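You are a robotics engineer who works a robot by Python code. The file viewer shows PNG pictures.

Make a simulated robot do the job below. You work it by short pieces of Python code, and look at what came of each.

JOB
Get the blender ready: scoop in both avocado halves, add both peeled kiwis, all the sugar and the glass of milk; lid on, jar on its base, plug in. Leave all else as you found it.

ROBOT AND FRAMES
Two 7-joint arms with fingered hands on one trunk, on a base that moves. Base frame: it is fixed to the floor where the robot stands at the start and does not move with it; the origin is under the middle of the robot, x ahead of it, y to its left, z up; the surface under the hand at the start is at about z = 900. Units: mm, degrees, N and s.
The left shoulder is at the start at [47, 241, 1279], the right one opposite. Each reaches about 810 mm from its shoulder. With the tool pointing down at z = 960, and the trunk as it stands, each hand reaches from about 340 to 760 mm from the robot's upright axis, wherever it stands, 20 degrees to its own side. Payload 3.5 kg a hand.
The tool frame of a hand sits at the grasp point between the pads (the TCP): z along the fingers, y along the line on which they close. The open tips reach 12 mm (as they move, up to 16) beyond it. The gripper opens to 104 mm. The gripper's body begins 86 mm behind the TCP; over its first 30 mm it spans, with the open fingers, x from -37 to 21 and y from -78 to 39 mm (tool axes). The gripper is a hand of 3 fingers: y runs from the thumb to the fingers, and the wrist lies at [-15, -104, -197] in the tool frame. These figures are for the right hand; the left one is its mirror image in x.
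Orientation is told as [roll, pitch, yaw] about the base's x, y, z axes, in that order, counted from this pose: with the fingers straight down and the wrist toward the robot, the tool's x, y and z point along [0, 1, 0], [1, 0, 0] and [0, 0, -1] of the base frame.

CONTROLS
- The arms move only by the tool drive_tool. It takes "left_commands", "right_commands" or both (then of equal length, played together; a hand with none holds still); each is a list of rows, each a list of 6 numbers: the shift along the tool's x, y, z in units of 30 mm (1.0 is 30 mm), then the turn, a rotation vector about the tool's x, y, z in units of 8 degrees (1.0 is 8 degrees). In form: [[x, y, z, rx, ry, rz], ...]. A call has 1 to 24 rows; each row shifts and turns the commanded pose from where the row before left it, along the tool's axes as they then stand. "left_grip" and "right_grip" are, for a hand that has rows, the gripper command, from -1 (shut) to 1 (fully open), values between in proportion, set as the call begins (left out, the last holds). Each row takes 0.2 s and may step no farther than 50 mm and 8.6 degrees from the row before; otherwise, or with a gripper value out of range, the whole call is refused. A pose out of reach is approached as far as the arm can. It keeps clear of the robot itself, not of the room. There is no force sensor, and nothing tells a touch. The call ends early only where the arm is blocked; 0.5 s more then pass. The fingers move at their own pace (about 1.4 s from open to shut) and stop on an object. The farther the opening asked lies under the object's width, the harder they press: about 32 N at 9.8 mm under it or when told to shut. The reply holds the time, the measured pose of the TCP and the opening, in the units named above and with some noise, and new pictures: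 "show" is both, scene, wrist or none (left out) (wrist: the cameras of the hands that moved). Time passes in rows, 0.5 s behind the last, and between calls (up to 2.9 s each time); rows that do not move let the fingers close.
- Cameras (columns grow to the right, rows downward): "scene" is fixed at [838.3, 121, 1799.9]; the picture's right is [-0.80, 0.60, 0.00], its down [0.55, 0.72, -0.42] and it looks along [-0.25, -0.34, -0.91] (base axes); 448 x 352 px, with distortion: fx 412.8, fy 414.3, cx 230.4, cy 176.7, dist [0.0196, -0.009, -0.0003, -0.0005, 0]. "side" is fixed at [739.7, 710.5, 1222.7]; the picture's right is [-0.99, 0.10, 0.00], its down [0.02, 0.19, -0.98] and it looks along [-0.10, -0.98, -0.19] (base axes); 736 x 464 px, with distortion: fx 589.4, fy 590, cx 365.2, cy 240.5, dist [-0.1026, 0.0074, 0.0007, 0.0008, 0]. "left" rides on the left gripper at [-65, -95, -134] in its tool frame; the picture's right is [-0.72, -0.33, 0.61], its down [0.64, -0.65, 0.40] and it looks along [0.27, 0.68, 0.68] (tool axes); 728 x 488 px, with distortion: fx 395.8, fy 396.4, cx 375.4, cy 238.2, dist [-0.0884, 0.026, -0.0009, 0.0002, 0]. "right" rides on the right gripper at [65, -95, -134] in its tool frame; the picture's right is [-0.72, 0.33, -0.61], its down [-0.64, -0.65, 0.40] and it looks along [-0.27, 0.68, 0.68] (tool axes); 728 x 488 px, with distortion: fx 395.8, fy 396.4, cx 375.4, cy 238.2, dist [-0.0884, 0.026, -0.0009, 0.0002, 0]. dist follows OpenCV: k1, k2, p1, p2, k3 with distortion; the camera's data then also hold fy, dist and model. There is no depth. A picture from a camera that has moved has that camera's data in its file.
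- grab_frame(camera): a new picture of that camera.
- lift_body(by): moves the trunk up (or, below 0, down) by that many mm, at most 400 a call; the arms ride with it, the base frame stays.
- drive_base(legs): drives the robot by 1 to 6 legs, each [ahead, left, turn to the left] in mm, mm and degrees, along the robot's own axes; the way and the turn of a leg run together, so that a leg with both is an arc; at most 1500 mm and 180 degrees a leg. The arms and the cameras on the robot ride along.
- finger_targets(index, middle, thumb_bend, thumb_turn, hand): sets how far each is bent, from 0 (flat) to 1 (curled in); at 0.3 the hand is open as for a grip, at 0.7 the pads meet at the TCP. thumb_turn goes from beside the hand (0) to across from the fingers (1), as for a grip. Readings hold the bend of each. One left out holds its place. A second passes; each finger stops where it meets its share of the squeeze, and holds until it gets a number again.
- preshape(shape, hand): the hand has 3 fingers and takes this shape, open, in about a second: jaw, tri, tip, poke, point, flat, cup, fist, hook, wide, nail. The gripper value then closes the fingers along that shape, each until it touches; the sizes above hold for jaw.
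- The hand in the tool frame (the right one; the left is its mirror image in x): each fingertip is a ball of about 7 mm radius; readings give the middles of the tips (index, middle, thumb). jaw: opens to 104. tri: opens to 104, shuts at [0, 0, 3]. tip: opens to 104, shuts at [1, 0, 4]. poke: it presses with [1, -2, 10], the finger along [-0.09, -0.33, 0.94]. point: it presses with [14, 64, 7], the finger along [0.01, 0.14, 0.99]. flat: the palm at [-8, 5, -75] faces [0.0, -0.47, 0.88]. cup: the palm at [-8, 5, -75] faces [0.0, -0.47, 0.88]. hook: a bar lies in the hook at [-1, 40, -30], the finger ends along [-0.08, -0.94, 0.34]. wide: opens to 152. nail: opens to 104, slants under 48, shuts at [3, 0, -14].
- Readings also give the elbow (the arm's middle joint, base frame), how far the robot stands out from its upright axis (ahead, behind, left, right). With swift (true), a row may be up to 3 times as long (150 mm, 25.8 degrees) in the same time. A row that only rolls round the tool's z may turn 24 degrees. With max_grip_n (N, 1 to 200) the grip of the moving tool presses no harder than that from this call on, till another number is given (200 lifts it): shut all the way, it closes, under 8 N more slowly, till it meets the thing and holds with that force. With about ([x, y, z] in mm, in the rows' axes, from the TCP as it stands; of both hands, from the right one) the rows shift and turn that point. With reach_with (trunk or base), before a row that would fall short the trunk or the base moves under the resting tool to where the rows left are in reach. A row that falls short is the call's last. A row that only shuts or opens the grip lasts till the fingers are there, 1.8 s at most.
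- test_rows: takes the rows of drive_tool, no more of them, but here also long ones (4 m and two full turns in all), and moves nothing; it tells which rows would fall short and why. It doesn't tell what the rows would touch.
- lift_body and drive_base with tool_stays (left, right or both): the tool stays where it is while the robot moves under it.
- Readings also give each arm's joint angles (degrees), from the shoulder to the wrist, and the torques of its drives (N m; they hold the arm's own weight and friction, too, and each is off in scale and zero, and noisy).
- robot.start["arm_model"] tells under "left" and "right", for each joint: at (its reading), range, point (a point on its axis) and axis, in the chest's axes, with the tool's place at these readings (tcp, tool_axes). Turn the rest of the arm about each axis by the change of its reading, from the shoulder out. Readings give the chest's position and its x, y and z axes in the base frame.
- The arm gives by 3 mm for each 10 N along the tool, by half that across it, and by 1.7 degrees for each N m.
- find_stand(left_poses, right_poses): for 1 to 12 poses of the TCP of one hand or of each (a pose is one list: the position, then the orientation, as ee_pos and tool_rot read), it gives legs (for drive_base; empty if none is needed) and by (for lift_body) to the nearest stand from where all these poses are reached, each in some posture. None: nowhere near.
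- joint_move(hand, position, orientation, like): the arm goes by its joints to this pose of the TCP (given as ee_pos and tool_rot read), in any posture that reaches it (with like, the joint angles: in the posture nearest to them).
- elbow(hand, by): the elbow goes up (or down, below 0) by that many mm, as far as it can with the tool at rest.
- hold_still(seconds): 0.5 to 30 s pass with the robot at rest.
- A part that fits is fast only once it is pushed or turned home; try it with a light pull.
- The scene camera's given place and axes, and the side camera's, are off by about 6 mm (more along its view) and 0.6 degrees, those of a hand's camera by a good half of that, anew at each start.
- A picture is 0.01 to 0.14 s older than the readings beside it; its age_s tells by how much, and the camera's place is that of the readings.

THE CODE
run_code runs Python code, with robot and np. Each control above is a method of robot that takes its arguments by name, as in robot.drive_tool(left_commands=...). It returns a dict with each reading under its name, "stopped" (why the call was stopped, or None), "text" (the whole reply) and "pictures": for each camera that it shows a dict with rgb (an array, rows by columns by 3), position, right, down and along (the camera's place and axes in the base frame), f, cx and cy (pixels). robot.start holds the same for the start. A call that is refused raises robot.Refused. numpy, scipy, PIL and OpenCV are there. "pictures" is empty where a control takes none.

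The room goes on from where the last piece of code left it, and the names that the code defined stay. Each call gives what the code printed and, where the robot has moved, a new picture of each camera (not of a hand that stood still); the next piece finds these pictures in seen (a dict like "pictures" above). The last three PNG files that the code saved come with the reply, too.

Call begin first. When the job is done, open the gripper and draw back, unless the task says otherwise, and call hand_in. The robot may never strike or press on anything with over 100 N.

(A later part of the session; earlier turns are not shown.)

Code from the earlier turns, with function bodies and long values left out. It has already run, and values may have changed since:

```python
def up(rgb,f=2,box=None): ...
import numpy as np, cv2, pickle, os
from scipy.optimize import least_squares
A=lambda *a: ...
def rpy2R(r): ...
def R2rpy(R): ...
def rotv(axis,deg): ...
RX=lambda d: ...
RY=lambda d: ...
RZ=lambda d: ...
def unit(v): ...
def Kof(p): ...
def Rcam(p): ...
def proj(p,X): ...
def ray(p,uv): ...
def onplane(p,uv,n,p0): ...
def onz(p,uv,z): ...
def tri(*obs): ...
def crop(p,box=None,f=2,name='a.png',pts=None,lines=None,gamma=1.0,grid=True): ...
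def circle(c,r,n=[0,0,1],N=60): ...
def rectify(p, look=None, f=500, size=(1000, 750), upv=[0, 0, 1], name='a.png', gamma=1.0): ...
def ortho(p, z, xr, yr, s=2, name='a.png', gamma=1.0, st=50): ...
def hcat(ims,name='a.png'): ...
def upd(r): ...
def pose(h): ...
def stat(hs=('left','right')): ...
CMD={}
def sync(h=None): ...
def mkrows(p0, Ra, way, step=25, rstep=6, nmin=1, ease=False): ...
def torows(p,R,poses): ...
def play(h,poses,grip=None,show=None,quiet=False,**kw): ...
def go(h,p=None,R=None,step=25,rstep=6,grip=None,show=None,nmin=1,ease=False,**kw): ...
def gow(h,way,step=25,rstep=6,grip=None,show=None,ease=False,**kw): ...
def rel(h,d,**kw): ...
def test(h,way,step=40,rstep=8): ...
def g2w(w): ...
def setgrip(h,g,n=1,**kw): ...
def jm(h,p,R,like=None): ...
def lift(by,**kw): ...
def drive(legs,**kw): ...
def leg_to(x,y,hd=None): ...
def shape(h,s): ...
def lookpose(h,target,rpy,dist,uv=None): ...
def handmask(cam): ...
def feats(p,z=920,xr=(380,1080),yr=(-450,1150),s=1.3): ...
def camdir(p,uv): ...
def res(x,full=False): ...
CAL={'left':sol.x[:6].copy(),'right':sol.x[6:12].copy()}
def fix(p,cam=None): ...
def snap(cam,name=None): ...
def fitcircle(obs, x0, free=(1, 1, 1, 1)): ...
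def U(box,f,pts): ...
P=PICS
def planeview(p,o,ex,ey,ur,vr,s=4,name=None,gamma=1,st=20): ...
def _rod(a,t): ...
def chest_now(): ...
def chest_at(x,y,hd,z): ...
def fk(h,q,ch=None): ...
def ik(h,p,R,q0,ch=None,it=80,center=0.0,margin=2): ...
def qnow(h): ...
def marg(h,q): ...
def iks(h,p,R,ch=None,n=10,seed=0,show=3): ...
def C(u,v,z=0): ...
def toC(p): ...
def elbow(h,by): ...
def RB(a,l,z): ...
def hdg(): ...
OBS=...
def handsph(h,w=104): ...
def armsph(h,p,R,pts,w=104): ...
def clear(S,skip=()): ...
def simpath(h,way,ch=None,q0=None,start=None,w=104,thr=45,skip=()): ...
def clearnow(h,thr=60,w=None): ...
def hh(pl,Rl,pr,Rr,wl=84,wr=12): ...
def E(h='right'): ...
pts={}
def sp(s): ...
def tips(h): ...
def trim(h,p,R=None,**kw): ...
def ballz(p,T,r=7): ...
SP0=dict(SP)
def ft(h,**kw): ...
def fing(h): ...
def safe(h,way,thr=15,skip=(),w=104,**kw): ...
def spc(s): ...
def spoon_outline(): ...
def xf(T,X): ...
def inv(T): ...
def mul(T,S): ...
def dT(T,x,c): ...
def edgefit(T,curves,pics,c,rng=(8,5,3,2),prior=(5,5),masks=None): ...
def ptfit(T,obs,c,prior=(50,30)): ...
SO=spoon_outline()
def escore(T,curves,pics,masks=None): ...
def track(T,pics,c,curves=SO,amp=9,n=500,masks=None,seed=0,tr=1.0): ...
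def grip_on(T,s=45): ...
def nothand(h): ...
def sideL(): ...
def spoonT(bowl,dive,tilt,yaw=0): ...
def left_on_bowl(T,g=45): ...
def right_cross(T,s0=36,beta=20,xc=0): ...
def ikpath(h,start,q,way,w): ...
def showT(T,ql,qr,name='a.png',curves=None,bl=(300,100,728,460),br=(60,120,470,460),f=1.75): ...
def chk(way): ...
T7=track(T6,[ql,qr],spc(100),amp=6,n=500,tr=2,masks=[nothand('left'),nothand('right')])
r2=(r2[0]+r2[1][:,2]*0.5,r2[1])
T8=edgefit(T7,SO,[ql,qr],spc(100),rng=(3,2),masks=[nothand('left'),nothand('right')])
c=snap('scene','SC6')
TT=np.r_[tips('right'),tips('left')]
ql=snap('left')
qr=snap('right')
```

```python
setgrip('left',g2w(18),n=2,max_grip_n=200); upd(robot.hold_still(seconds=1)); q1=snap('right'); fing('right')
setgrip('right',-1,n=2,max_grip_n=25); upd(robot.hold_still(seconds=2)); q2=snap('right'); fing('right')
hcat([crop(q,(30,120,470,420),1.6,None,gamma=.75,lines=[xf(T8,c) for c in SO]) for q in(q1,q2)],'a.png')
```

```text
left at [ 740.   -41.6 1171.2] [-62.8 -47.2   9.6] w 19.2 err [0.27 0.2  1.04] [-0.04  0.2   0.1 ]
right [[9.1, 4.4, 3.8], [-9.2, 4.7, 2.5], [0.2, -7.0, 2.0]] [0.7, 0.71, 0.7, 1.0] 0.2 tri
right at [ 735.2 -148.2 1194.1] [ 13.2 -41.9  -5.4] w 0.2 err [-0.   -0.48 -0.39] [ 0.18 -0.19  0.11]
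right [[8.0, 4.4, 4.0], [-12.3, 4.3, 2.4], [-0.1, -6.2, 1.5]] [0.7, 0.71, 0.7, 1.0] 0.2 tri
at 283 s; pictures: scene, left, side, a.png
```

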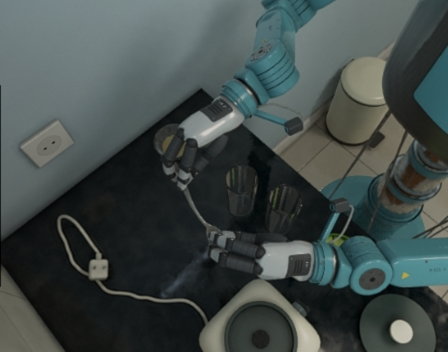

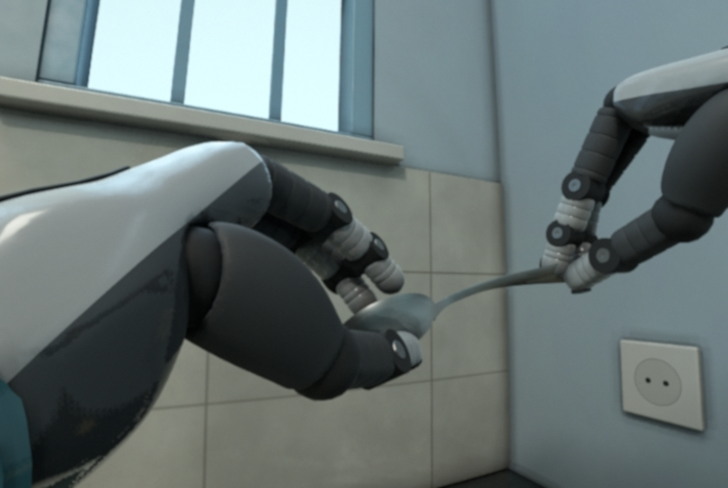

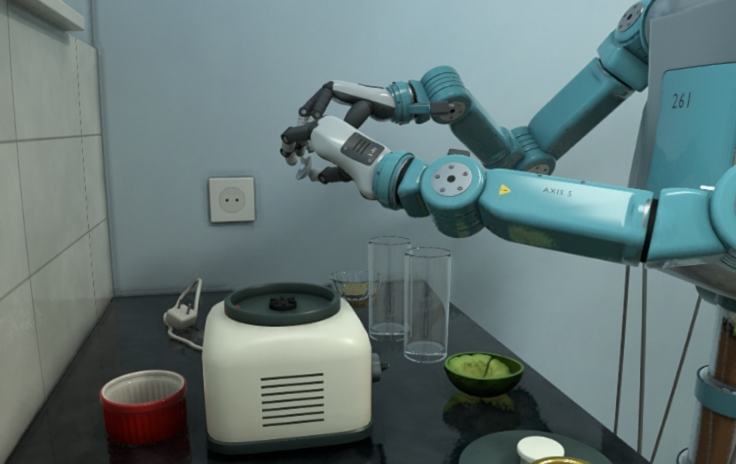

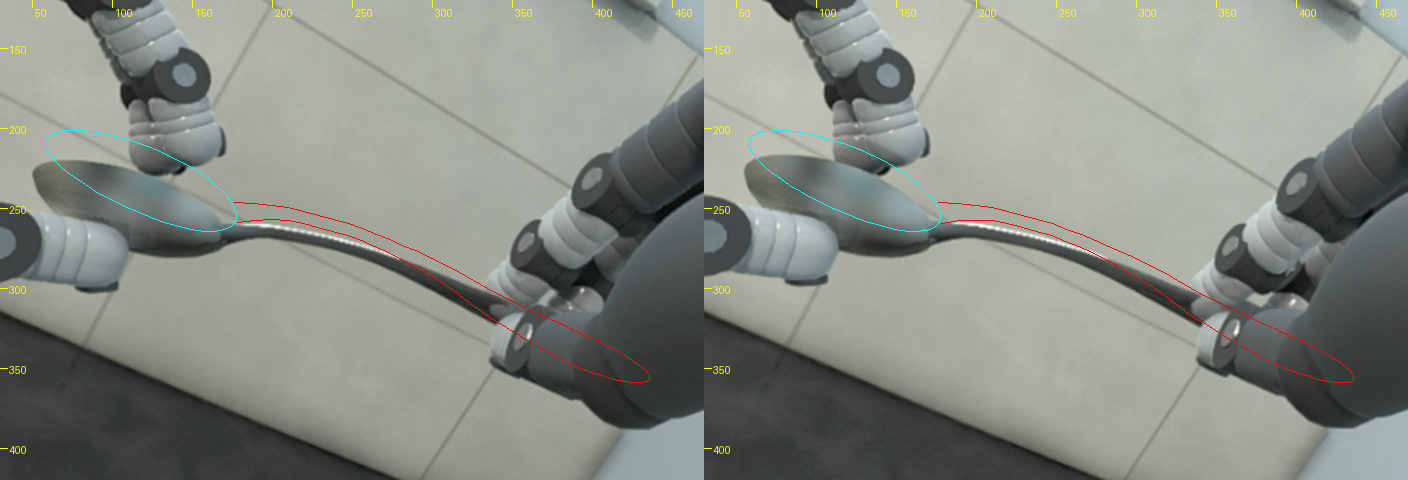

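```python
setgrip('left',g2w(50),n=2); q1=snap('right'); fing('right')
pl,Rl=CMD['left']; go('left',pl-Rl[:,2]*45,None,step=10); upd(robot.hold_still(seconds=3)); fing('right')
ql=snap('left','L19'); qr=snap('right','R31')
T9=track(T8,[ql,qr],spc(36),amp=8,n=400,tr=1.5,masks=[nothand('left'),nothand('right')]); showT(T9,ql,qr,br=(0,100,470,440))
TinR=mul(inv(qr['tool']),T9); print(TinR[0],TinR[1].T); print(xf(inv(T9),tips('right')))
crop(q1,(0,100,470,440),1.75,'b.png',gamma=.75,lines=[xf(T9,c) for c in SO])
```

```text
left at [ 740.   -41.6 1171.2] [-62.8 -47.2   9.6] w 48.3 err [0.27 0.2  1.04] [-0.04  0.2   0.1 ]
right [[9.7, 2.0, 3.7], [-9.7, 3.8, 3.3], [0.5, -7.0, 2.1]] [0.71, 0.71, 0.7, 1.0] 0.2 tri
left at [ 716.6   -4.5 1185.2] [-62.8 -47.2   9.6] w 48.4 err [-1.59  0.33  1.11] [-0.04  0.2   0.1 ]
right [[7.3, 3.6, 4.1], [-9.4, 4.1, 3.7], [-1.0, -5.7, 2.4]] [0.7, 0.71, 0.7, 1.0] 0.2 tri
edgefit n 177 med px 0.50
score 6.61
[-33.65   0.38 -15.25] [[ 0.88 -0.27  0.4 ]
 [ 0.44  0.09 -0.9 ]
 [ 0.21  0.96  0.19]]
[[42.71  0.43 13.86]
 [27.75 -6.4  10.84]
 [37.24 -2.47  2.91]]
at 288 s; pictures: scene, left, side, a.png, b.png
```

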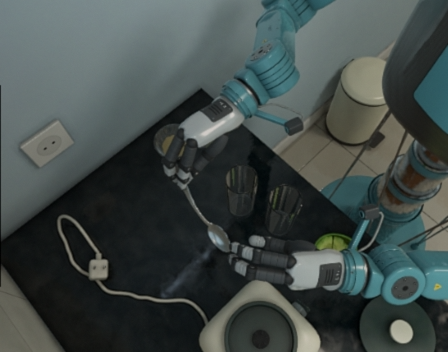

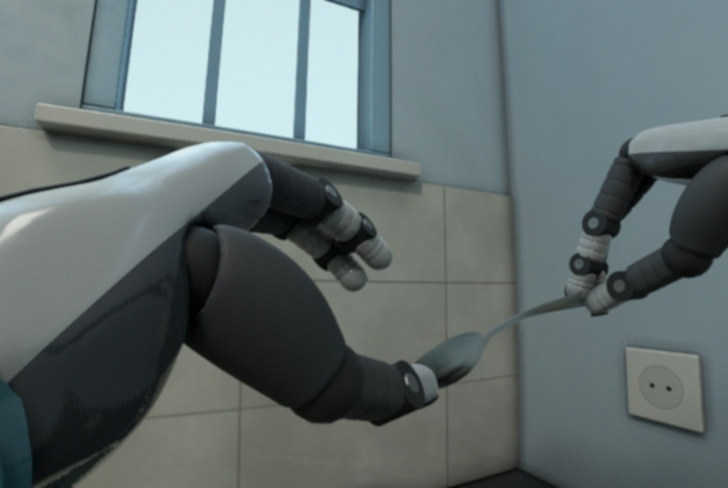

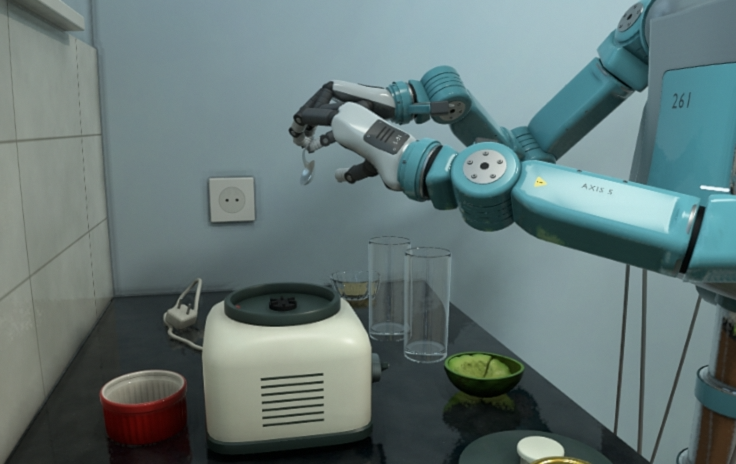

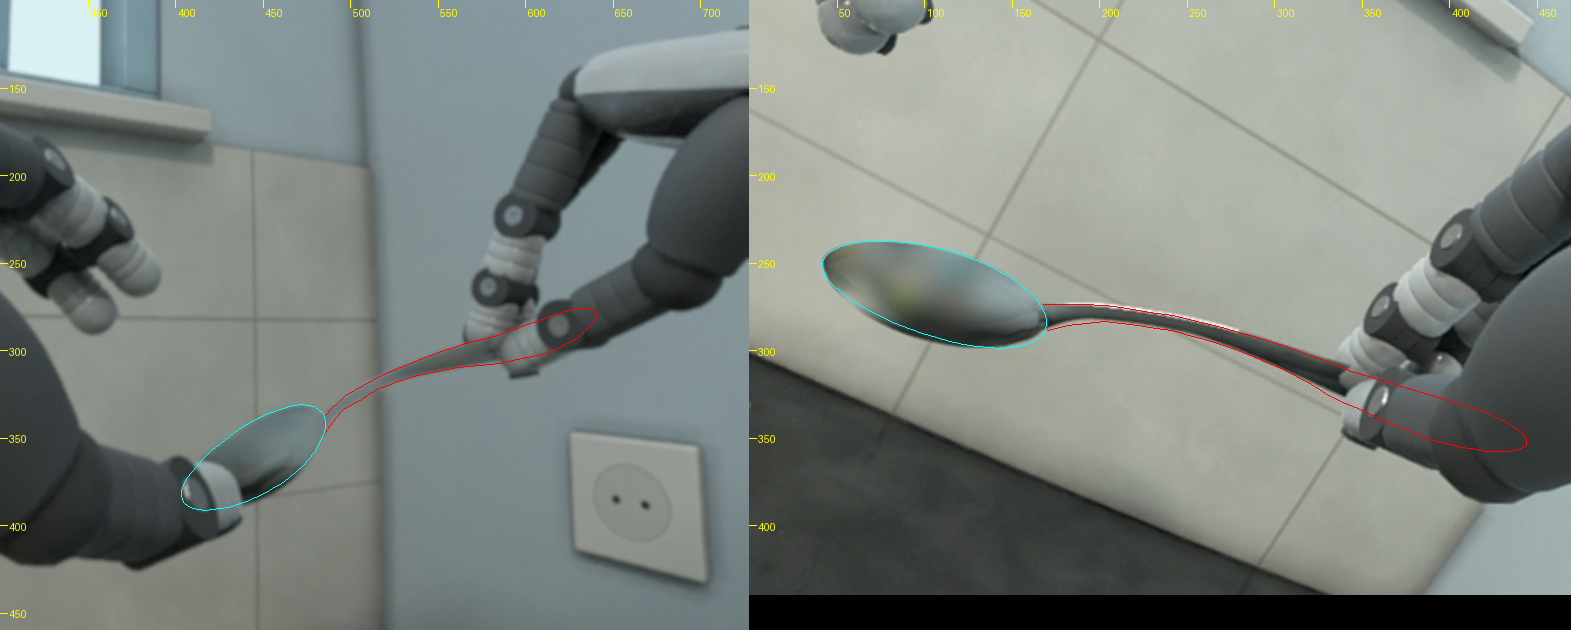

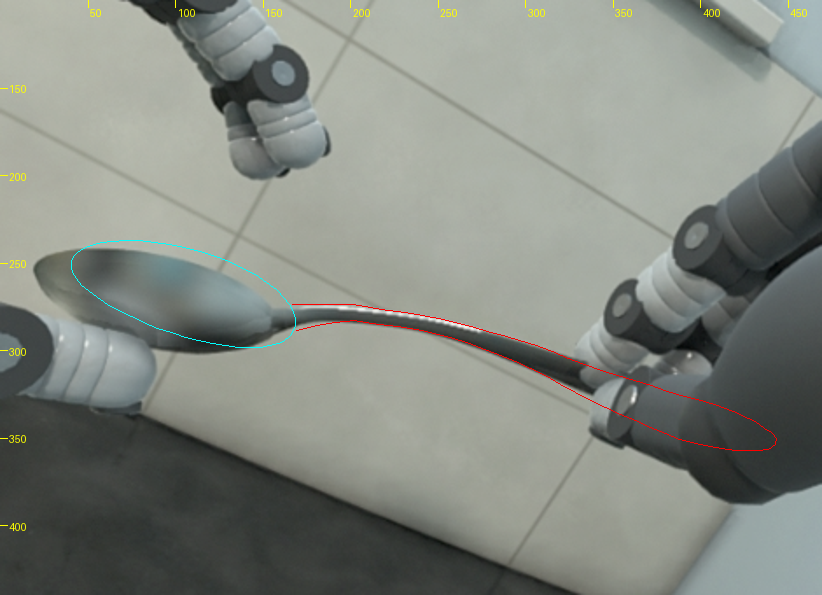

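```python
def spoonfit(pics=None,amp=4,n=120):
    global TinR
    qr=snap('right'); ps=[qr]+([snap('left')] if pics=='both' else [])
    import io,contextlib
    with contextlib.redirect_stdout(io.StringIO()):
        T=track(mul(qr['tool'],TinR),ps,spc(36),amp=amp,n=n,tr=0.6,masks=[nothand('right'),nothand('left')][:len(ps)])
    TinR=mul(inv(qr['tool']),T); print('tip in tool',xf(TinR,A(168,0,7.7))[0],'normal',TinR[1][:,2],'grip at',xf(inv(TinR),A(0,-1,3))[0],'score %.1f'%escore(T,SO,ps))
    return T,ps
ims=[]
for i in range(3):
    upd(robot.hold_still(seconds=2)); fing('right'); ims.append(crop(snap('right'),(0,200,420,380),1.2,None,gamma=.75,lines=[xf(T9,c) for c in SO]))
hcat(ims,'a.png'); ims=[]
setgrip('right',-1,n=2,max_grip_n=14)
for i in range(3):
    upd(robot.hold_still(seconds=2)); fing('right'); ims.append(crop(snap('right'),(0,200,420,380),1.2,None,gamma=.75,lines=[xf(T9,c) for c in SO]))
hcat(ims,'b.png')
```

```text
right [[7.3, 3.6, 4.1], [-9.4, 4.1, 3.7], [-1.0, -5.7, 2.4]] [0.7, 0.71, 0.7, 1.0] 0.2 tri
right [[7.3, 3.6, 4.1], [-9.4, 4.1, 3.7], [-1.0, -5.7, 2.4]] [0.7, 0.71, 0.7, 1.0] 0.2 tri
right [[9.0, 3.7, 3.4], [-9.5, 4.2, 2.0], [0.4, -6.4, 2.9]] [0.7, 0.71, 0.71, 1.0] 0.2 tri
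right at [ 735.2 -147.9 1194.2] [ 13.1 -41.9  -5.4] w 0.2 err [-0.   -0.18 -0.29] [ 0.11 -0.18  0.04]
right [[9.0, 3.7, 3.4], [-6.8, 2.8, 1.8], [0.9, -8.0, 2.7]] [0.7, 0.71, 0.7, 1.0] 0.2 tri
right [[9.0, 3.7, 3.4], [-8.7, 3.9, 2.4], [1.7, -7.0, 3.3]] [0.7, 0.71, 0.7, 1.0] 0.2 tri
right [[9.0, 3.7, 3.4], [-8.3, 3.6, 2.6], [1.7, -7.0, 3.3]] [0.7, 0.71, 0.7, 1.0] 0.2 tri
at 301 s; pictures: scene, side, a.png, b.png
```

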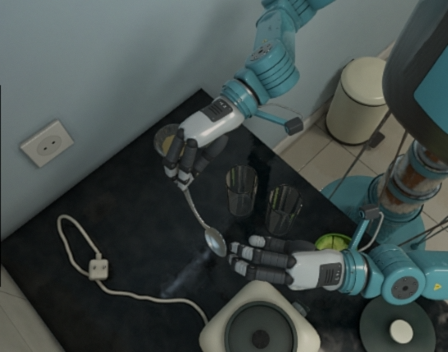

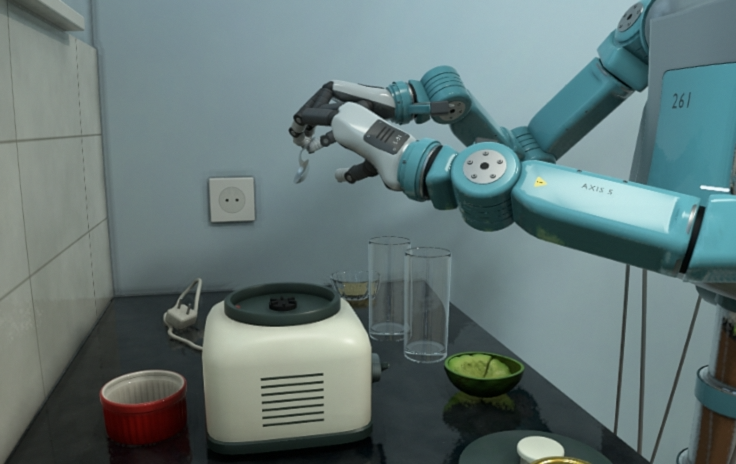

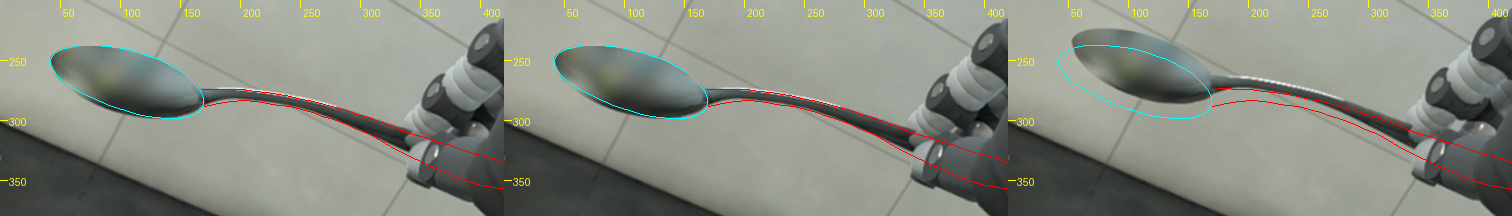

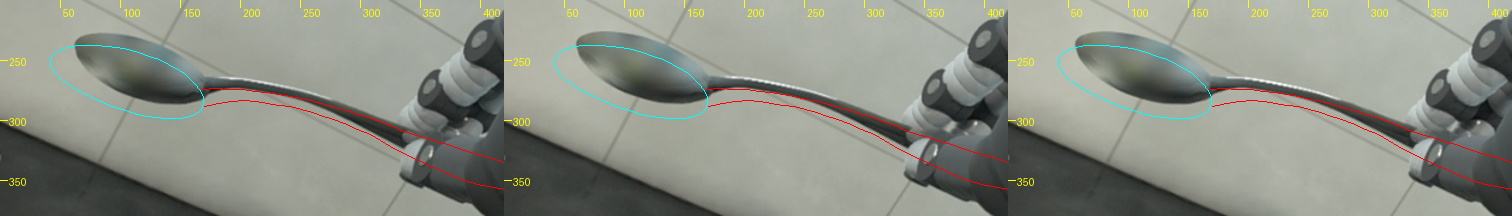

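```python
T,ps=spoonfit('both',amp=8,n=300)
# known points from the hand cameras
gear=tri((P['R2'],(259.5,272.5)),(P['R8'],(97,128)),(P['R9'],(244.5,349.5)),(P['L1'],(420,165))); print('gear',gear)
dot=tri((P['R2'],(287,250.5)),(P['R8'],(126,117)),(P['R9'],(277.5,333)),(P['L1'],(403,150))); print('dot',dot)
h1=tri((P['R11'],U((510,380),6,(358,299))),(P['L11'],U((300,60),1.7,(608,101)))); h2=tri((P['R11'],U((510,380),6,(394,440))),(P['L11'],U((300,60),1.7,(636,115)))); print('holes',h1,h2,toC(h1[0]),toC(h2[0]))
knob=tri((P['R7'],(280,376.5)),(P['R3'],(104,21)),(P['L1'],(449,399.5))); print('knob',knob)
crop(P['SD0'],(430,335,540,410),9,'a.png',gamma=.6)
crop(P['SC0'],(190,260,448,352),5,'b.png',gamma=.7)
crop(P['SD0'],(200,270,400,350),6,'c.png',gamma=.7)
```

```text
tip in tool [117.44 -28.47  58.63] normal [0.15 0.98 0.16] grip at [35.2  -2.    8.46] score 7.2
gear (array([ 767.28,  106.25, 1031.27]), [0.6, 0.3, 0.7, 1.0])
dot (array([ 815.99,  112.28, 1030.06]), [0.7, 1.0, 0.4, 0.7])
holes (array([ 892.4 , -415.09, 1078.78]), [0.4, 0.4]) (array([ 873.34, -416.76, 1079.2 ]), [0.4, 0.4]) [ 836.52 -518.57 1078.78] [ 817.4  -517.95 1079.2 ]
knob (array([532.99, 255.73, 932.78]), [0.5, 1.2, 1.5])
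at 301 s; pictures: a.png, b.png, c.png
```

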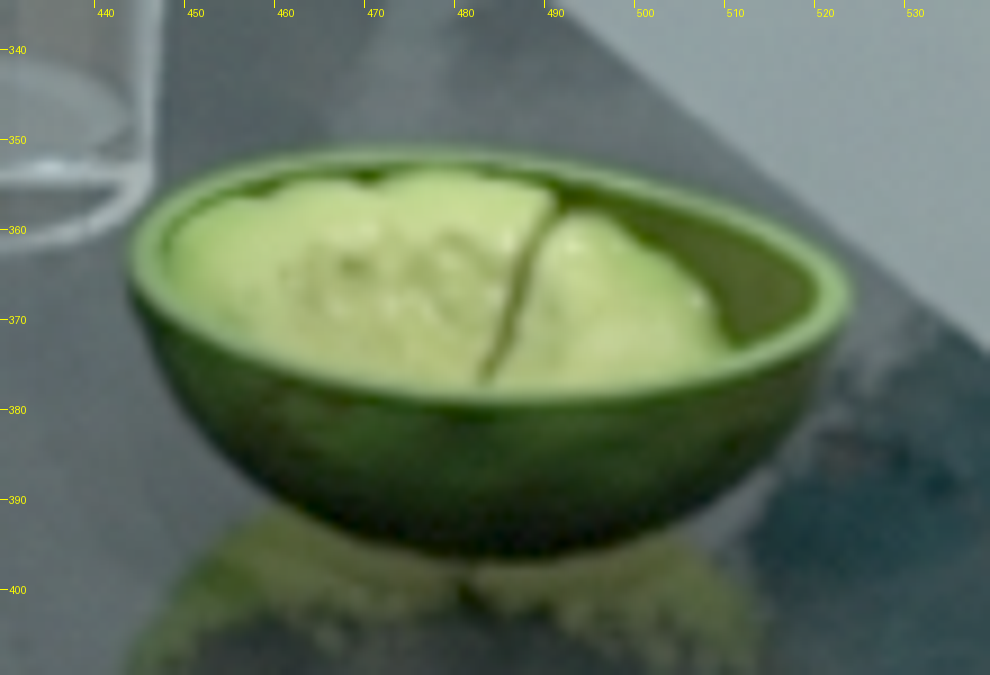

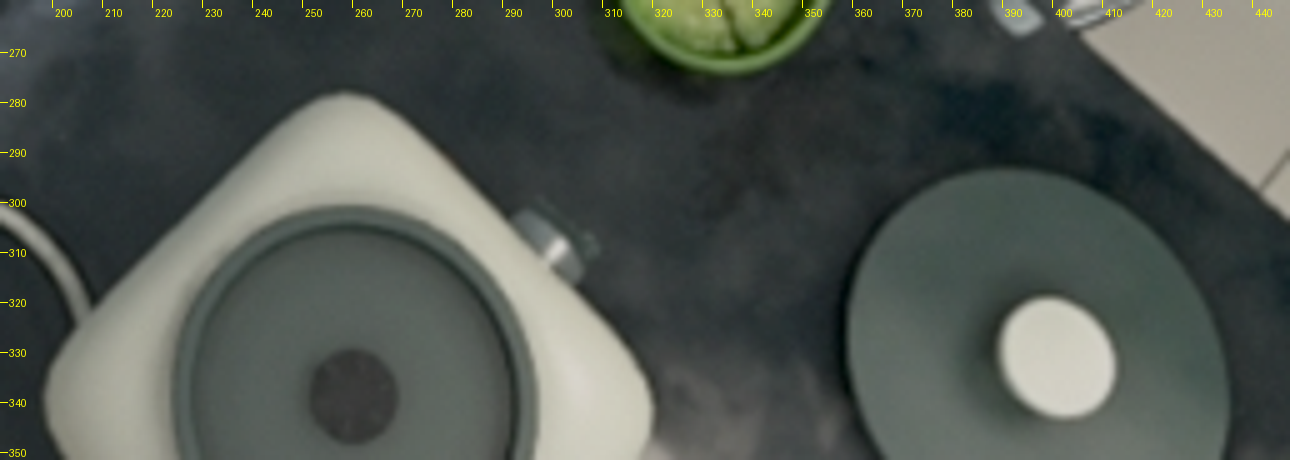

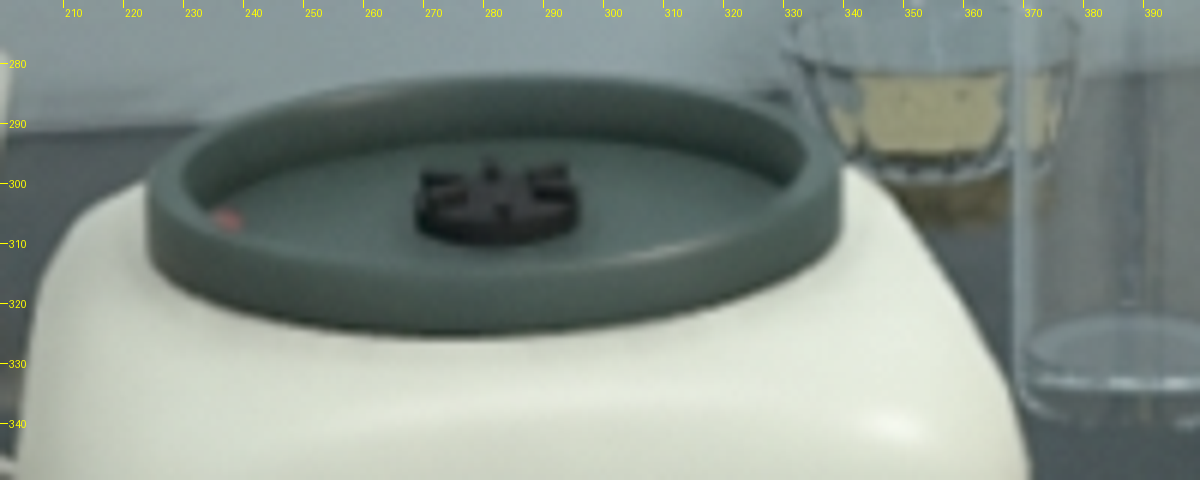

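```python
def calfix(cam,p,obs):
    def f(c):
        CAL[cam]=c; q=fix(p,cam); return np.r_[np.concatenate([(proj(q,X)[0]-A(uv))/0.6 for X,uv in obs]),c[:3]/A(5,5,8),c[3:]/.5]
    s=least_squares(f,np.zeros(6)); f(s.x); print(cam,s.x,np.round(s.fun[:-6]*.6,1))
H1,H2=h1[0],h2[0]
calfix('side',P['SD0'],[(gear[0],(282.4,301.3)),(dot[0],(237.3,305.8)),(H1,(226.5,199.7)),(H2,(236.5,199.5)),(pts['pin1'],(189,304)),(pts['pin2'],(180.3,299.3)),(SP0['tip'],(140.3,340.8)),(knob[0],(540.5,446))])
calfix('scene',P['SC0'],[(gear[0],(260.2,338.8)),(H1,(44.8,148.2)),(H2,(53.2,141.8)),(knob[0],(401,331)),(pts['pin1'],(104.2,266.3)),(pts['pin2'],(94.3,266.6)),(SP0['end'],(43.2,267.5))])
for k in P:
    if k[:2] in('SD','SC'): P[k]=fix(P[k],'side' if k[:2]=='SD' else 'scene')
# egg-shaped rim: x toward the pointed end
def egg(a=47.7,b=42,k=0.13,z=0,N=73):
    t=np.linspace(0,2*np.pi,N); return np.c_[a*np.cos(t),b*np.sin(t)*(1-k*np.cos(t))/(1+k*k/2),np.full(N,z)]
EGG=[egg()]
TA=(A(530,67,936),RZ(170)); TA=edgefit(TA,EGG,[P[k] for k in('R3','L0','L1','SD0','SC0')],A(0,0,0),rng=(4,3,2),prior=(5,8)); print(TA[0],TA[1].T)
TB=(A(597,516,952),RZ(-81)); TB=edgefit(TB,EGG,[P[k] for k in('R5','Rc1','Rc3','Lc1','Rc4','Rc2','Lc0')],A(0,0,0),rng=(4,3,2),prior=(5,8)); print(TB[0],TB[1].T)
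def around(p,X,r,f,**kw):
    c=proj(p,X)[0]; return crop(p,(c[0]-r,c[1]-r,c[0]+r,c[1]+r),f,None,**kw)
hcat([around(P['R3'],TA[0],65,3,lines=[xf(TA,EGG[0])]),around(P['SD0'],TA[0],49,4,lines=[xf(TA,EGG[0])]),around(P['R5'],TB[0],78,2.5,lines=[xf(TB,EGG[0])]),around(P['Rc3'],TB[0],56,3.5,lines=[xf(TB,EGG[0])])],'a.png')
```

```text
side [-0.38  8.18 -5.75  0.01 -0.02 -0.13] [ 0.5  0.7 -0.8  0.  -0.1  0.2  0.  -0.1 -0.1  0.4 -0.2 -0.7  0.6 -0.3  0.1 -0.1]
scene [-1.34  2.13 15.9   0.17 -0.24 -0.17] [ 0.4 -0.  -0.2 -0.1 -0.1  0.4 -0.4  0.1 -0.2 -0.1 -0.1 -0.2  0.5 -0. ]
edgefit n 371 med px 0.49
[530.44  67.88 933.14] [[-0.97  0.26 -0.01]
 [-0.26 -0.97 -0.03]
 [-0.02 -0.02  1.  ]]
edgefit n 517 med px 0.54
[596.55 515.19 953.36] [[ 0.3  -0.95 -0.03]
 [ 0.95  0.3  -0.04]
 [ 0.05 -0.02  1.  ]]
at 301 s; pictures: a.png
```

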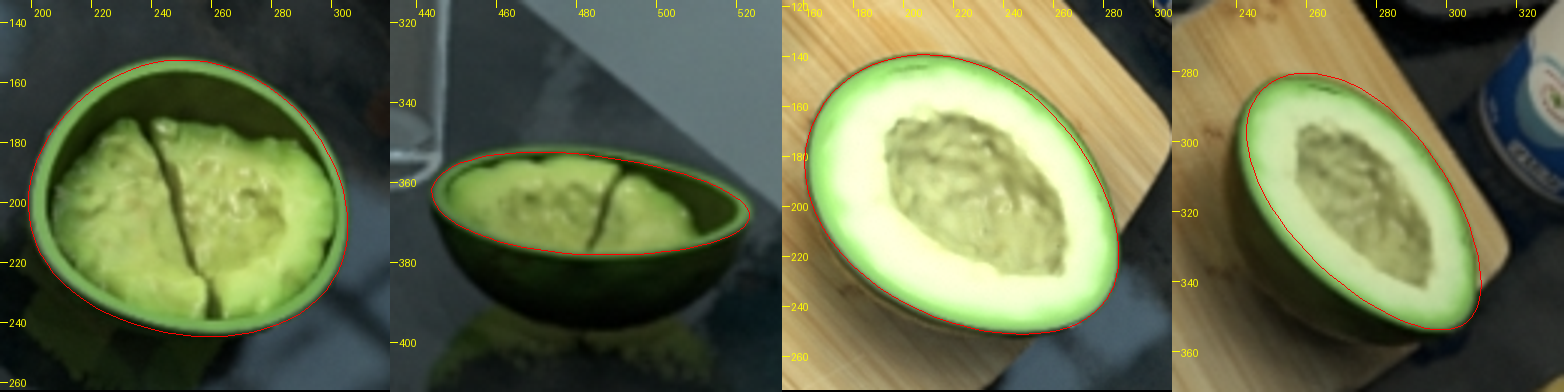

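```python
J=A(580.5,734.3,1091)
def left_on_shell(c,fdeg,e,deep=20,h=7):
    f=A(np.cos(np.radians(fdeg)),np.sin(np.radians(fdeg)),0); y=np.cross([0,0,1],f); z=f*np.cos(np.radians(e))-A(0,0,1)*np.sin(np.radians(e))
    R=np.c_[np.cross(y,z),y,z]; return A(c)+f*deep-A(0,0,h),R
LA=left_on_shell(TA[0],-15,15); print(LA[0],R2rpy(LA[1]))
for (x,y,hd,z) in [(-60,-40,0,1280),(-20,0,-15,1280),(-40,-60,7,1330),(20,40,-25,1300)]:
    ch=chest_at(x,y,hd,z); print(x,y,hd,z); iks('left',*LA,ch,n=5,show=2)
# shell frame S: x toward the free end, z = opening normal
SinL=mul(inv(LA),(TA[0],RZ(-15)))
def shellT(lowrim,tilt,fdeg):
    R=RZ(fdeg)@RY(tilt); return (A(lowrim)-R@A(47,0,0),R)
def spoon_tip(tip,dive,yaw=0,tilt=0):
    R=RZ(yaw)@RX(-dive)@RY(tilt)@np.c_[[0,1,0],[-1,0,0],[0,0,1]]; return (A(tip)-R@A(168,0,7.7),R)
for (x,y,hd,z) in [(0,700,7,1400),(30,680,7,1430),(-30,700,7,1350)]:
  ch=chest_at(x,y,hd,z); print('stand',x,y,hd,z)
  for fd in (-83,):
    S=shellT(J+A(0,15,35),50,fd); L=mul(S,inv(SinL)); S0_=shellT(J+A(0,15,60),0,fd); L0=mul(S0_,inv(SinL))
    print(' left'); iks('left',*L,ch,n=4,show=1); iks('left',*L0,ch,n=4,show=1)
    for dv,ins in((35,0),(10,45),(-5,20)):
        Rr=mul(spoon_tip(J+A(0,15+ins,40),dv,fd+90),inv(TinR)); print(' right',dv,hh(*L,*Rr,84,5),clear(armsph('right',*Rr,None,5))['jar']); iks('right',*Rr,ch,n=4,show=1)
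```

```text
[549.75  62.7  926.14] [-75.   0.  75.]
-60 -40 0 1280
  m 14 [ 19.  -9. -26.  71. 103.  51. -17.] elb [ 89. 140. 999.]
  m 8 [ 21.  -6. -31.  71. -73. -55. 164.] elb [ 96. 154. 999.]
-20 0 -15 1280
  m 18 [  5.  -5. -20.  90. 101.  60. -19.] elb [108. 175. 979.]
  m 10 [  7.  -1. -25.  90. -75. -65. 162.] elb [122. 193. 978.]
-40 -60 7 1330
  m 11 [ 21. -12. -28.  54.  91.  46.  -1.] elb [  96.  120. 1059.]
20 40 -25 1300
  m 18 [ -3.  -5. -20.  93.  95.  67. -13.] elb [139. 209. 998.]
  m 4 [ -1.  -0. -25.  93. -80. -73. 168.] elb [158. 227. 996.]
stand 0 700 7 1400
 left
  m 43 [ 70.  20. -74.  82.  46. -57.  73.] elb [ 267. 1055. 1300.]
  m 54 [ 67.  31. -93.  74.  43.  10. 110.] elb [ 235. 1102. 1285.]
 right 35 (111, 'hand12', 'hand6') (97, 'hand10')
  m 55 [ 27.  32. -37.  85.  15.  31.   2.] elb [ 212.  338. 1169.]
 right 10 (92, 'hand8', 'hand8') (27, 'hand10')
  m 31 [ 24.   8. -23.  57.   5.  57.  14.] elb [ 202.  453. 1131.]
 right -5 (118, 'hand8', 'hand8') (26, 'hand11')
  m 23 [ 31.   0. -17.  30.   7.  79.  22.] elb [ 230.  493. 1149.]
stand 30 680 7 1430
 left
  m 49 [ 64.  26. -73.  89.  41. -57.  74.] elb [ 271. 1059. 1308.]
  m 58 [ 60.  35. -89.  77.  38.  11. 109.] elb [ 236. 1097. 1294.]
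 right 35 (111, 'hand12', 'hand6') (97, 'hand10')
  m 50 [ 19.  27. -33.  86.   7.  32.   3.] elb [ 213.  338. 1175.]
 right 10 (92, 'hand8', 'hand8') (27, 'hand10')
  m 27 [ 20.   4. -22.  54.   1.  62.  12.] elb [ 213.  451. 1154.]
 right -5 (118, 'hand8', 'hand8') (26, 'hand11')
  none
stand -30 700 7 1350
 left
  m 41 [ 79.  18. -74.  76.  53. -59.  69.] elb [ 258. 1045. 1285.]
  m 46 [  79.   30. -101.   74.   49.   10.  113.] elb [ 231. 1099. 1280.]
 right 35 (111, 'hand12', 'hand6') (97, 'hand10')
  m 57 [ 36.  35. -41.  87.  23.  26.   1.] elb [ 217.  328. 1146.]
 right 10 (92, 'hand8', 'hand8') (27, 'hand10')
  m 35 [  65.   27. -107.   64.   91.   80.  -16.] elb [ 295.  387. 1208.]
 right -5 (118, 'hand8', 'hand8') (26, 'hand11')
  m 26 [ 30.   3. -18.  46.  10.  65.  22.] elb [ 200.  477. 1093.]
at 301 s; pictures: none, as the robot has not moved
```

```python
safe('left',[(A(640,130,1220),None),(RB(480,230,1200),[-30,-10,20])],grip=1,w=104)
safe('right',[(RB(560,-190,1270),[10,-45,hdg()+5])],w=5,step=15); E()
drive([leg_to(20,50,-22)]); lift(-50); stat(); E(); clearnow('right'); clearnow('left'); fing('right')
Lpre=(LA[0]-LA[1][:,2]*110+A(0,0,60),LA[1])
simpath('left',[(Lpre[0]+A(0,40,90),Lpre[1]),Lpre,(LA[0]-LA[1][:,2]*90,LA[1]),LA],skip=('avoA',))
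test('left',[(Lpre[0]+A(0,40,90),Lpre[1]),Lpre,(LA[0]-LA[1][:,2]*90,LA[1]),LA])
```

```text
left at [ 593.4  287.5 1200.4] [-29.8  -9.7  20.2] w 103.8 err [-0.21  2.96  0.4 ] [0.08 0.35 0.23]
right at [ 694.8 -130.6 1271.1] [ 10.1 -44.8   7.9] w 0.2 err [-2.13 -0.26  1.1 ] [ 0.04  0.21 -0.23]
   elbow C [ 286.39 -434.76 1199.2 ] q [36.6, 43.2, -29.6, 123.8, 12.6, -54.3, 49.7]
base [28.3, 68.6, -21.3]
left [560.0, 111.2, 1152.0] [-30.0, -9.8, -4.9] w 103.8 q [33.5, 59.3, -26.7, 131.7, 39.6, -69.8, 77.5] elb [348.8, 478.3, 1194.4]
right [476.8, -312.4, 1220.8] [10.2, -45.1, -17.1] w 0.2 q [30.3, 32.1, -17.5, 125.4, 15.2, -57.9, 34.4] elb [55.2, -360.6, 1107.1]
t 309.8 base [28.1, 68.7, -21.3] chest [45.9, 64.9, 1325.2]
   elbow C [  11.8  -364.61 1107.1 ] q [30.3, 32.1, -17.5, 125.4, 15.2, -57.9, 34.4]
right clear {}
left clear {}
right [[9.0, 3.7, 3.4], [-9.4, 4.4, 2.6], [1.7, -7.0, 3.3]] [0.7, 0.71, 0.7, 1.0] 0.2 tri
sim left err 23.3 minmarg 0 q [ -1. -14. -17.  79. -94. -64. 172.] elbC [ 155.  187. 1032.] {'counter': (8, 'hand8'), 'glass2': (18, 'hand11'), 'lid': (32, 'hand7')}
left hand would fall short: row 1, 2, 4 (row 1: joint 4 at its end (1 is at the shoulder); short by 95.0 mm and 66.0 degrees; another posture of the arm reaches the last pose; with reach_with the robot looks for a place from which the rows are in reach)
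left fingertips at the last pose, as now bent (base frame): [[570.0, 116.0, 933.0], [566.0, 118.0, 915.0], [536.0, 3.0, 924.0]]
at 310 s; pictures: scene, right, left, side
```

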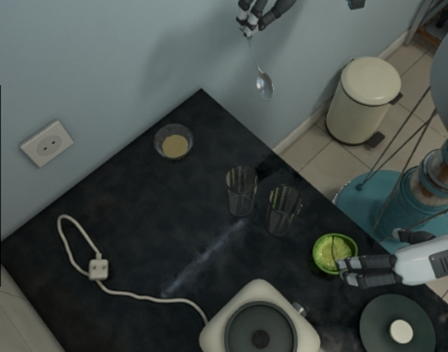

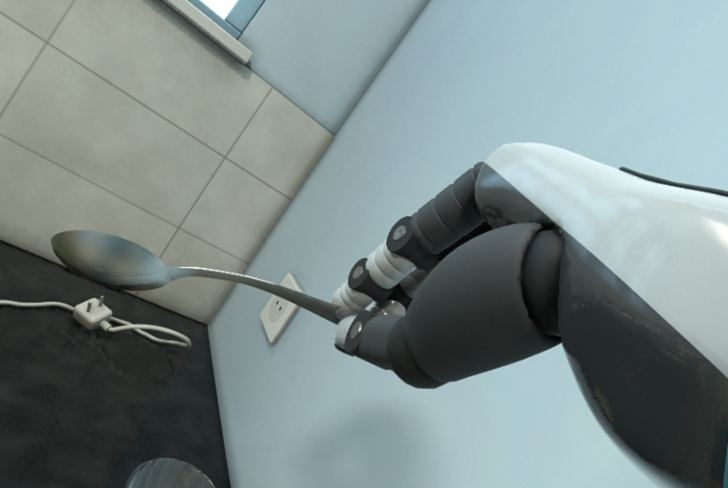

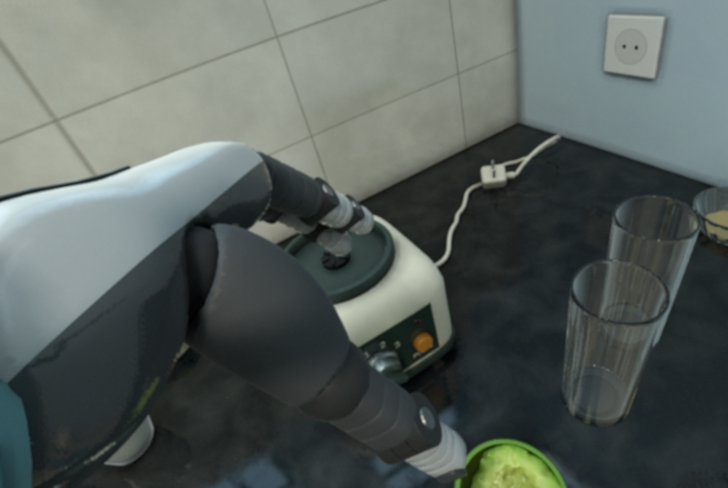

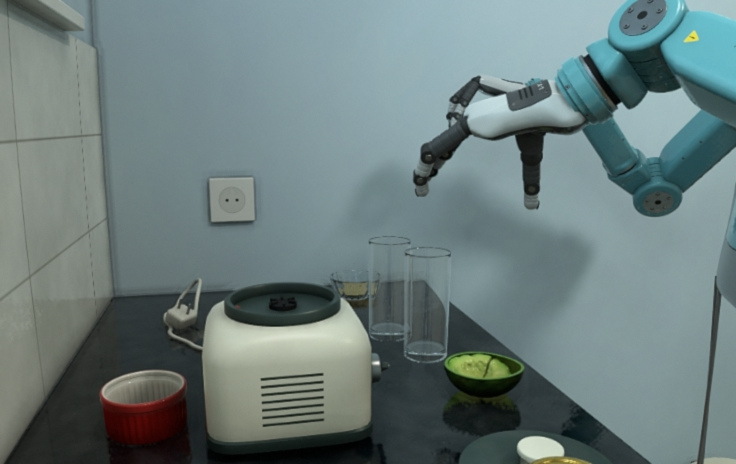

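```python
for fd in (-40,-50,-60):
    LA=left_on_shell(TA[0],fd,18); print(fd,LA[0],R2rpy(LA[1]))
    way=[(LA[0]-LA[1][:,2]*50+A(0,0,150),LA[1]),(LA[0]-LA[1][:,2]*75+A(0,0,10),LA[1]),LA]
    simpath('left',way,skip=('avoA',)); test('left',way)
```

```text
-40 [545.76  55.02 926.14] [-72.   0.  50.]
sim left err 0.0 minmarg 2 q [  1.  14. -37.  95. -66. -57. 166.] elbC [ 224.  307. 1027.] {'counter': (8, 'hand8'), 'glass2': (38, 'hand11'), 'lid': (15, 'hand7')}
every row is in reach
left fingertips at the last pose, as now bent (base frame): [[587.0, 95.0, 933.0], [584.0, 99.0, 915.0], [509.0, 7.0, 925.0]]
-50 [543.29  52.56 926.14] [-72.   0.  40.]
sim left err 0.0 minmarg 3 q [ -6.  12. -25.  98. -66. -37. 158.] elbC [ 193.  314. 1026.] {'counter': (8, 'hand8'), 'lid': (9, 'hand6')}
every row is in reach
left fingertips at the last pose, as now bent (base frame): [[591.0, 85.0, 933.0], [589.0, 89.0, 915.0], [499.0, 11.0, 925.0]]
-60 [540.44  50.56 926.14] [-72.   0.  30.]
sim left err 0.0 minmarg 5 q [-10.   6. -12.  99. -49. -16. 133.] elbC [ 162.  301. 1025.] {'counter': (8, 'hand8'), 'lid': (7, 'hand6')}
every row is in reach
left fingertips at the last pose, as now bent (base frame): [[593.0, 74.0, 933.0], [592.0, 78.0, 915.0], [489.0, 18.0, 925.0]]
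at 310 s; pictures: scene, side
```

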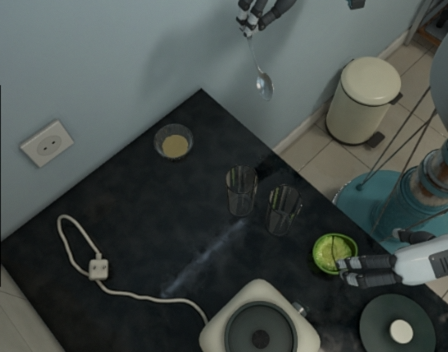

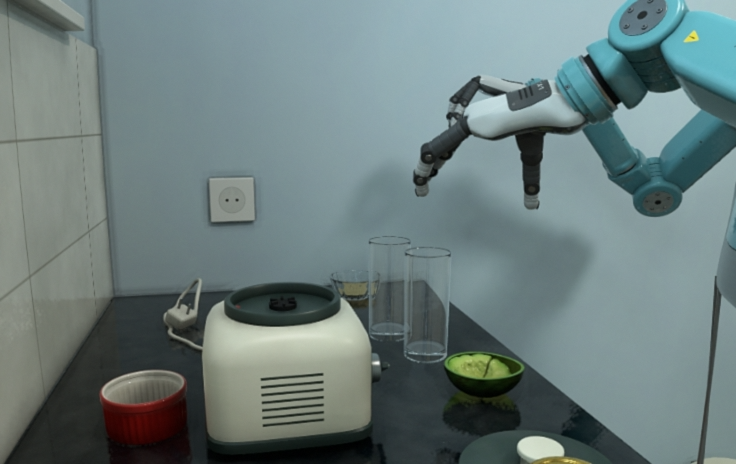

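```python
del OBS['lid']; OBS['lidd']=(533,255.7,72,914); OBS['knob']=(533,255.7,21,935)
LA=left_on_shell(TA[0],-45,18,deep=12,h=6.5)
f=unit(LA[1][:,2]*A(1,1,0))
safe('left',[(LA[0]-f*50+A(0,0,150),LA[1]),(LA[0]-f*55+A(0,0,45),LA[1])],skip=('avoA',)); E('left')
safe('left',[(LA[0]-f*50+A(0,0,4),LA[1])],skip=('avoA',),thr=8,step=10); trim('left',LA[0]-f*45+A(0,0,2),nmin=2)
q=snap('left','L20'); s=snap('side')
hcat([crop(q,(200,130,640,488),1.7,None,gamma=.75,lines=[xf(TA,EGG[0])]),crop(s,(420,250,700,440),2.6,None,gamma=.7)],'a.png'); print(xf(inv(TA),tips('left')))
```

```text
left at [498.8  96.5 970.7] [-72.1   0.1  45.1] w 103.8 err [-1.23 -1.79 -0.94] [-0.14 -0.    0.1 ]
   elbow C [ 170.88  365.23 1040.  ] q [-14.9, 19.0, -28.2, 115.8, -63.0, -49.9, 155.4]
left at [502.9  93.2 929.8] [-72.1   0.1  45.1] w 103.8 err [-0.67 -1.55 -0.84] [-0.14 -0.    0.1 ]
left at [507.4  90.3 928.6] [-72.    0.1  45.1] w 103.8 err [-0.37 -2.46 -0.87] [-0.07  0.07  0.1 ]
[[ -6.21 -63.56   0.73]
 [ -1.89 -65.41 -16.04]
 [ 56.26  38.37  -3.31]]
at 315 s; pictures: scene, left, side, a.png
```

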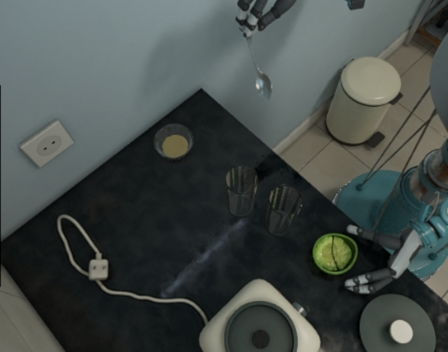

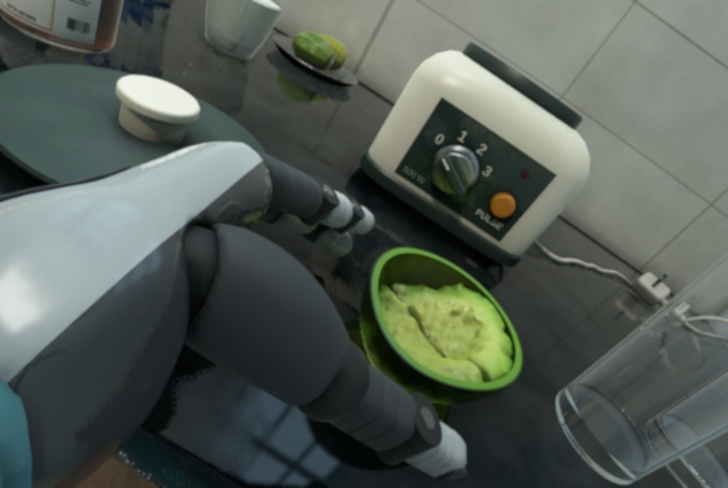

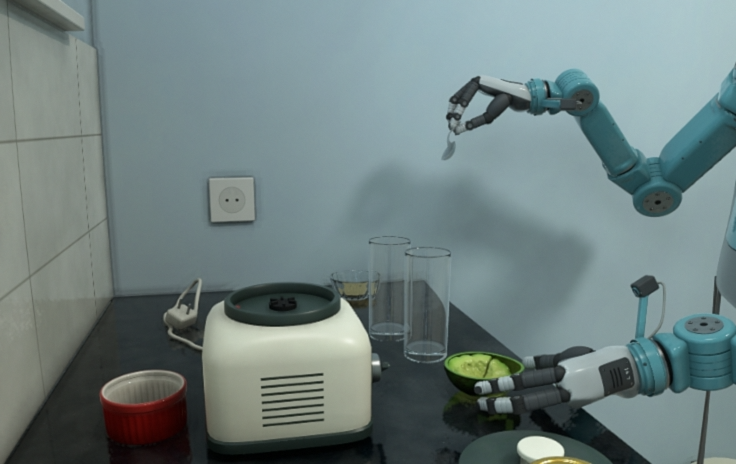

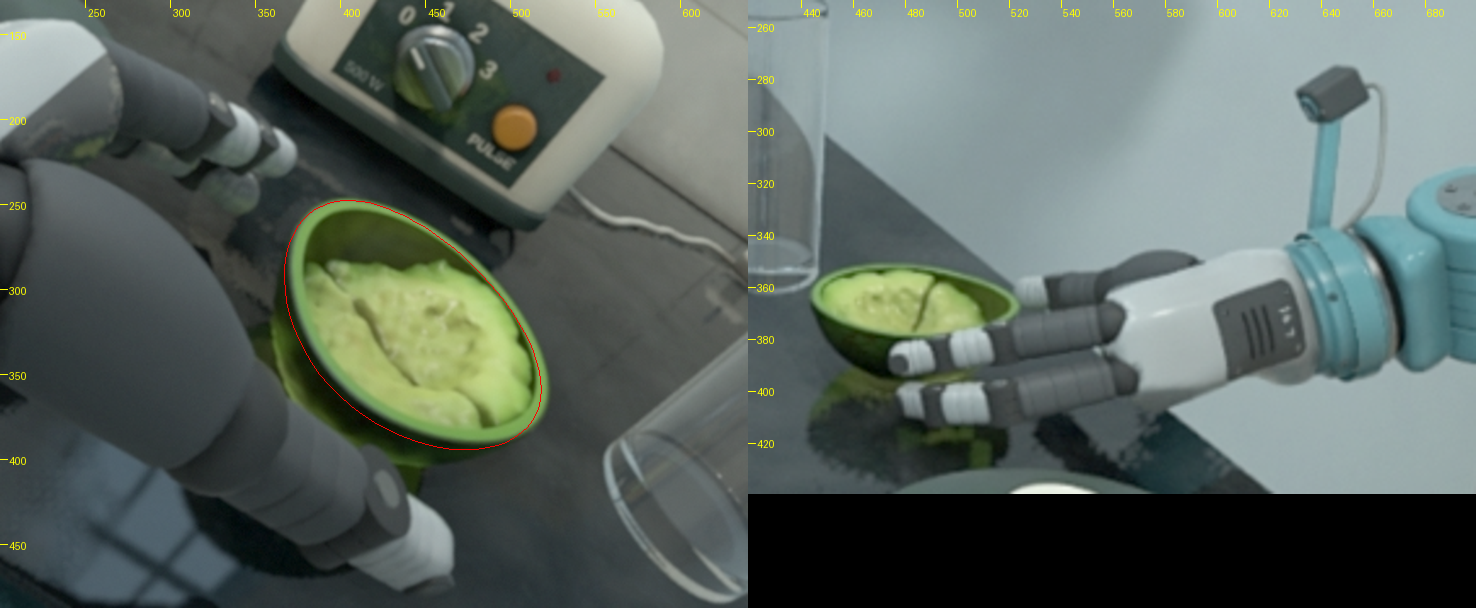

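```python
TA=edgefit(TA,EGG,[P['L20'],P['R3'],P['SD0'],P['L0']],A(0,0,0),rng=(5,3,2),prior=(5,8)); print(TA[0],TA[1][:,2])
TA0=TA
LA=left_on_shell(TA[0],-45,18,deep=12,h=7)
pm=pose('left')[0]; rel('left',LA[0]-pm,step=8); trim('left',LA[0],nmin=2); print(xf(inv(TA),tips('left')))
q0=snap('left')
setgrip('left',-1,n=1,max_grip_n=12); upd(robot.hold_still(seconds=1)); fing('left'); q1=snap('left'); print(xf(inv(TA),tips('left')))
rel('left',[0,0,15],step=4); upd(robot.hold_still(seconds=1)); fing('left'); q2=snap('left','L21')
hcat([crop(q,(200,150,560,488),1.4,None,gamma=.75,lines=[xf(TA,EGG[0])] if q is not q2 else None) for q in(q0,q1,q2)],'a.png')
crop(snap('side'),(400,280,640,440),4,'b.png',gamma=.7)
```

```text
edgefit n 298 med px 0.53
[530.76  68.07 933.7 ] [ 0.01 -0.04  1.  ]
left at [539.6  62.1 926.6] [-72.    0.1  45.1] w 103.8 err [-0.01  0.06 -0.97] [-0.07  0.07  0.1 ]
left at [539.   58.4 926.6] [-72.    0.1  45.1] w 103.9 err [-0.25 -1.13 -1.08] [-0.07  0.07  0.1 ]
[[-44.06 -41.29  -0.55]
 [-40.32 -42.89 -17.48]
 [ 16.58  61.69  -5.68]]
left at [539.   58.3 926.5] [-72.    0.1  45.1] w 76.3 err [-0.25 -1.23 -1.18] [-0.07  0.07  0.1 ]
left [[-9.0, 48.6, 4.7], [8.7, 43.1, 3.9], [0.1, -36.8, 3.4]] [0.38, 0.43, 0.46, 0.99] 69.9 tri
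[[-40.53 -31.84  -0.59]
 [-32.79 -29.37 -17.27]
 [  4.28  41.17  -6.88]]
left at [538.8  59.6 941.8] [-72.    0.1  45.1] w 69.8 err [-0.45  0.07 -0.88] [-0.07  0.07  0.1 ]
left [[-9.0, 48.6, 4.7], [9.0, 41.6, 3.0], [0.1, -36.8, 3.4]] [0.38, 0.43, 0.47, 0.99] 69.8 tri
at 322 s; pictures: scene, left, side, a.png, b.png
```

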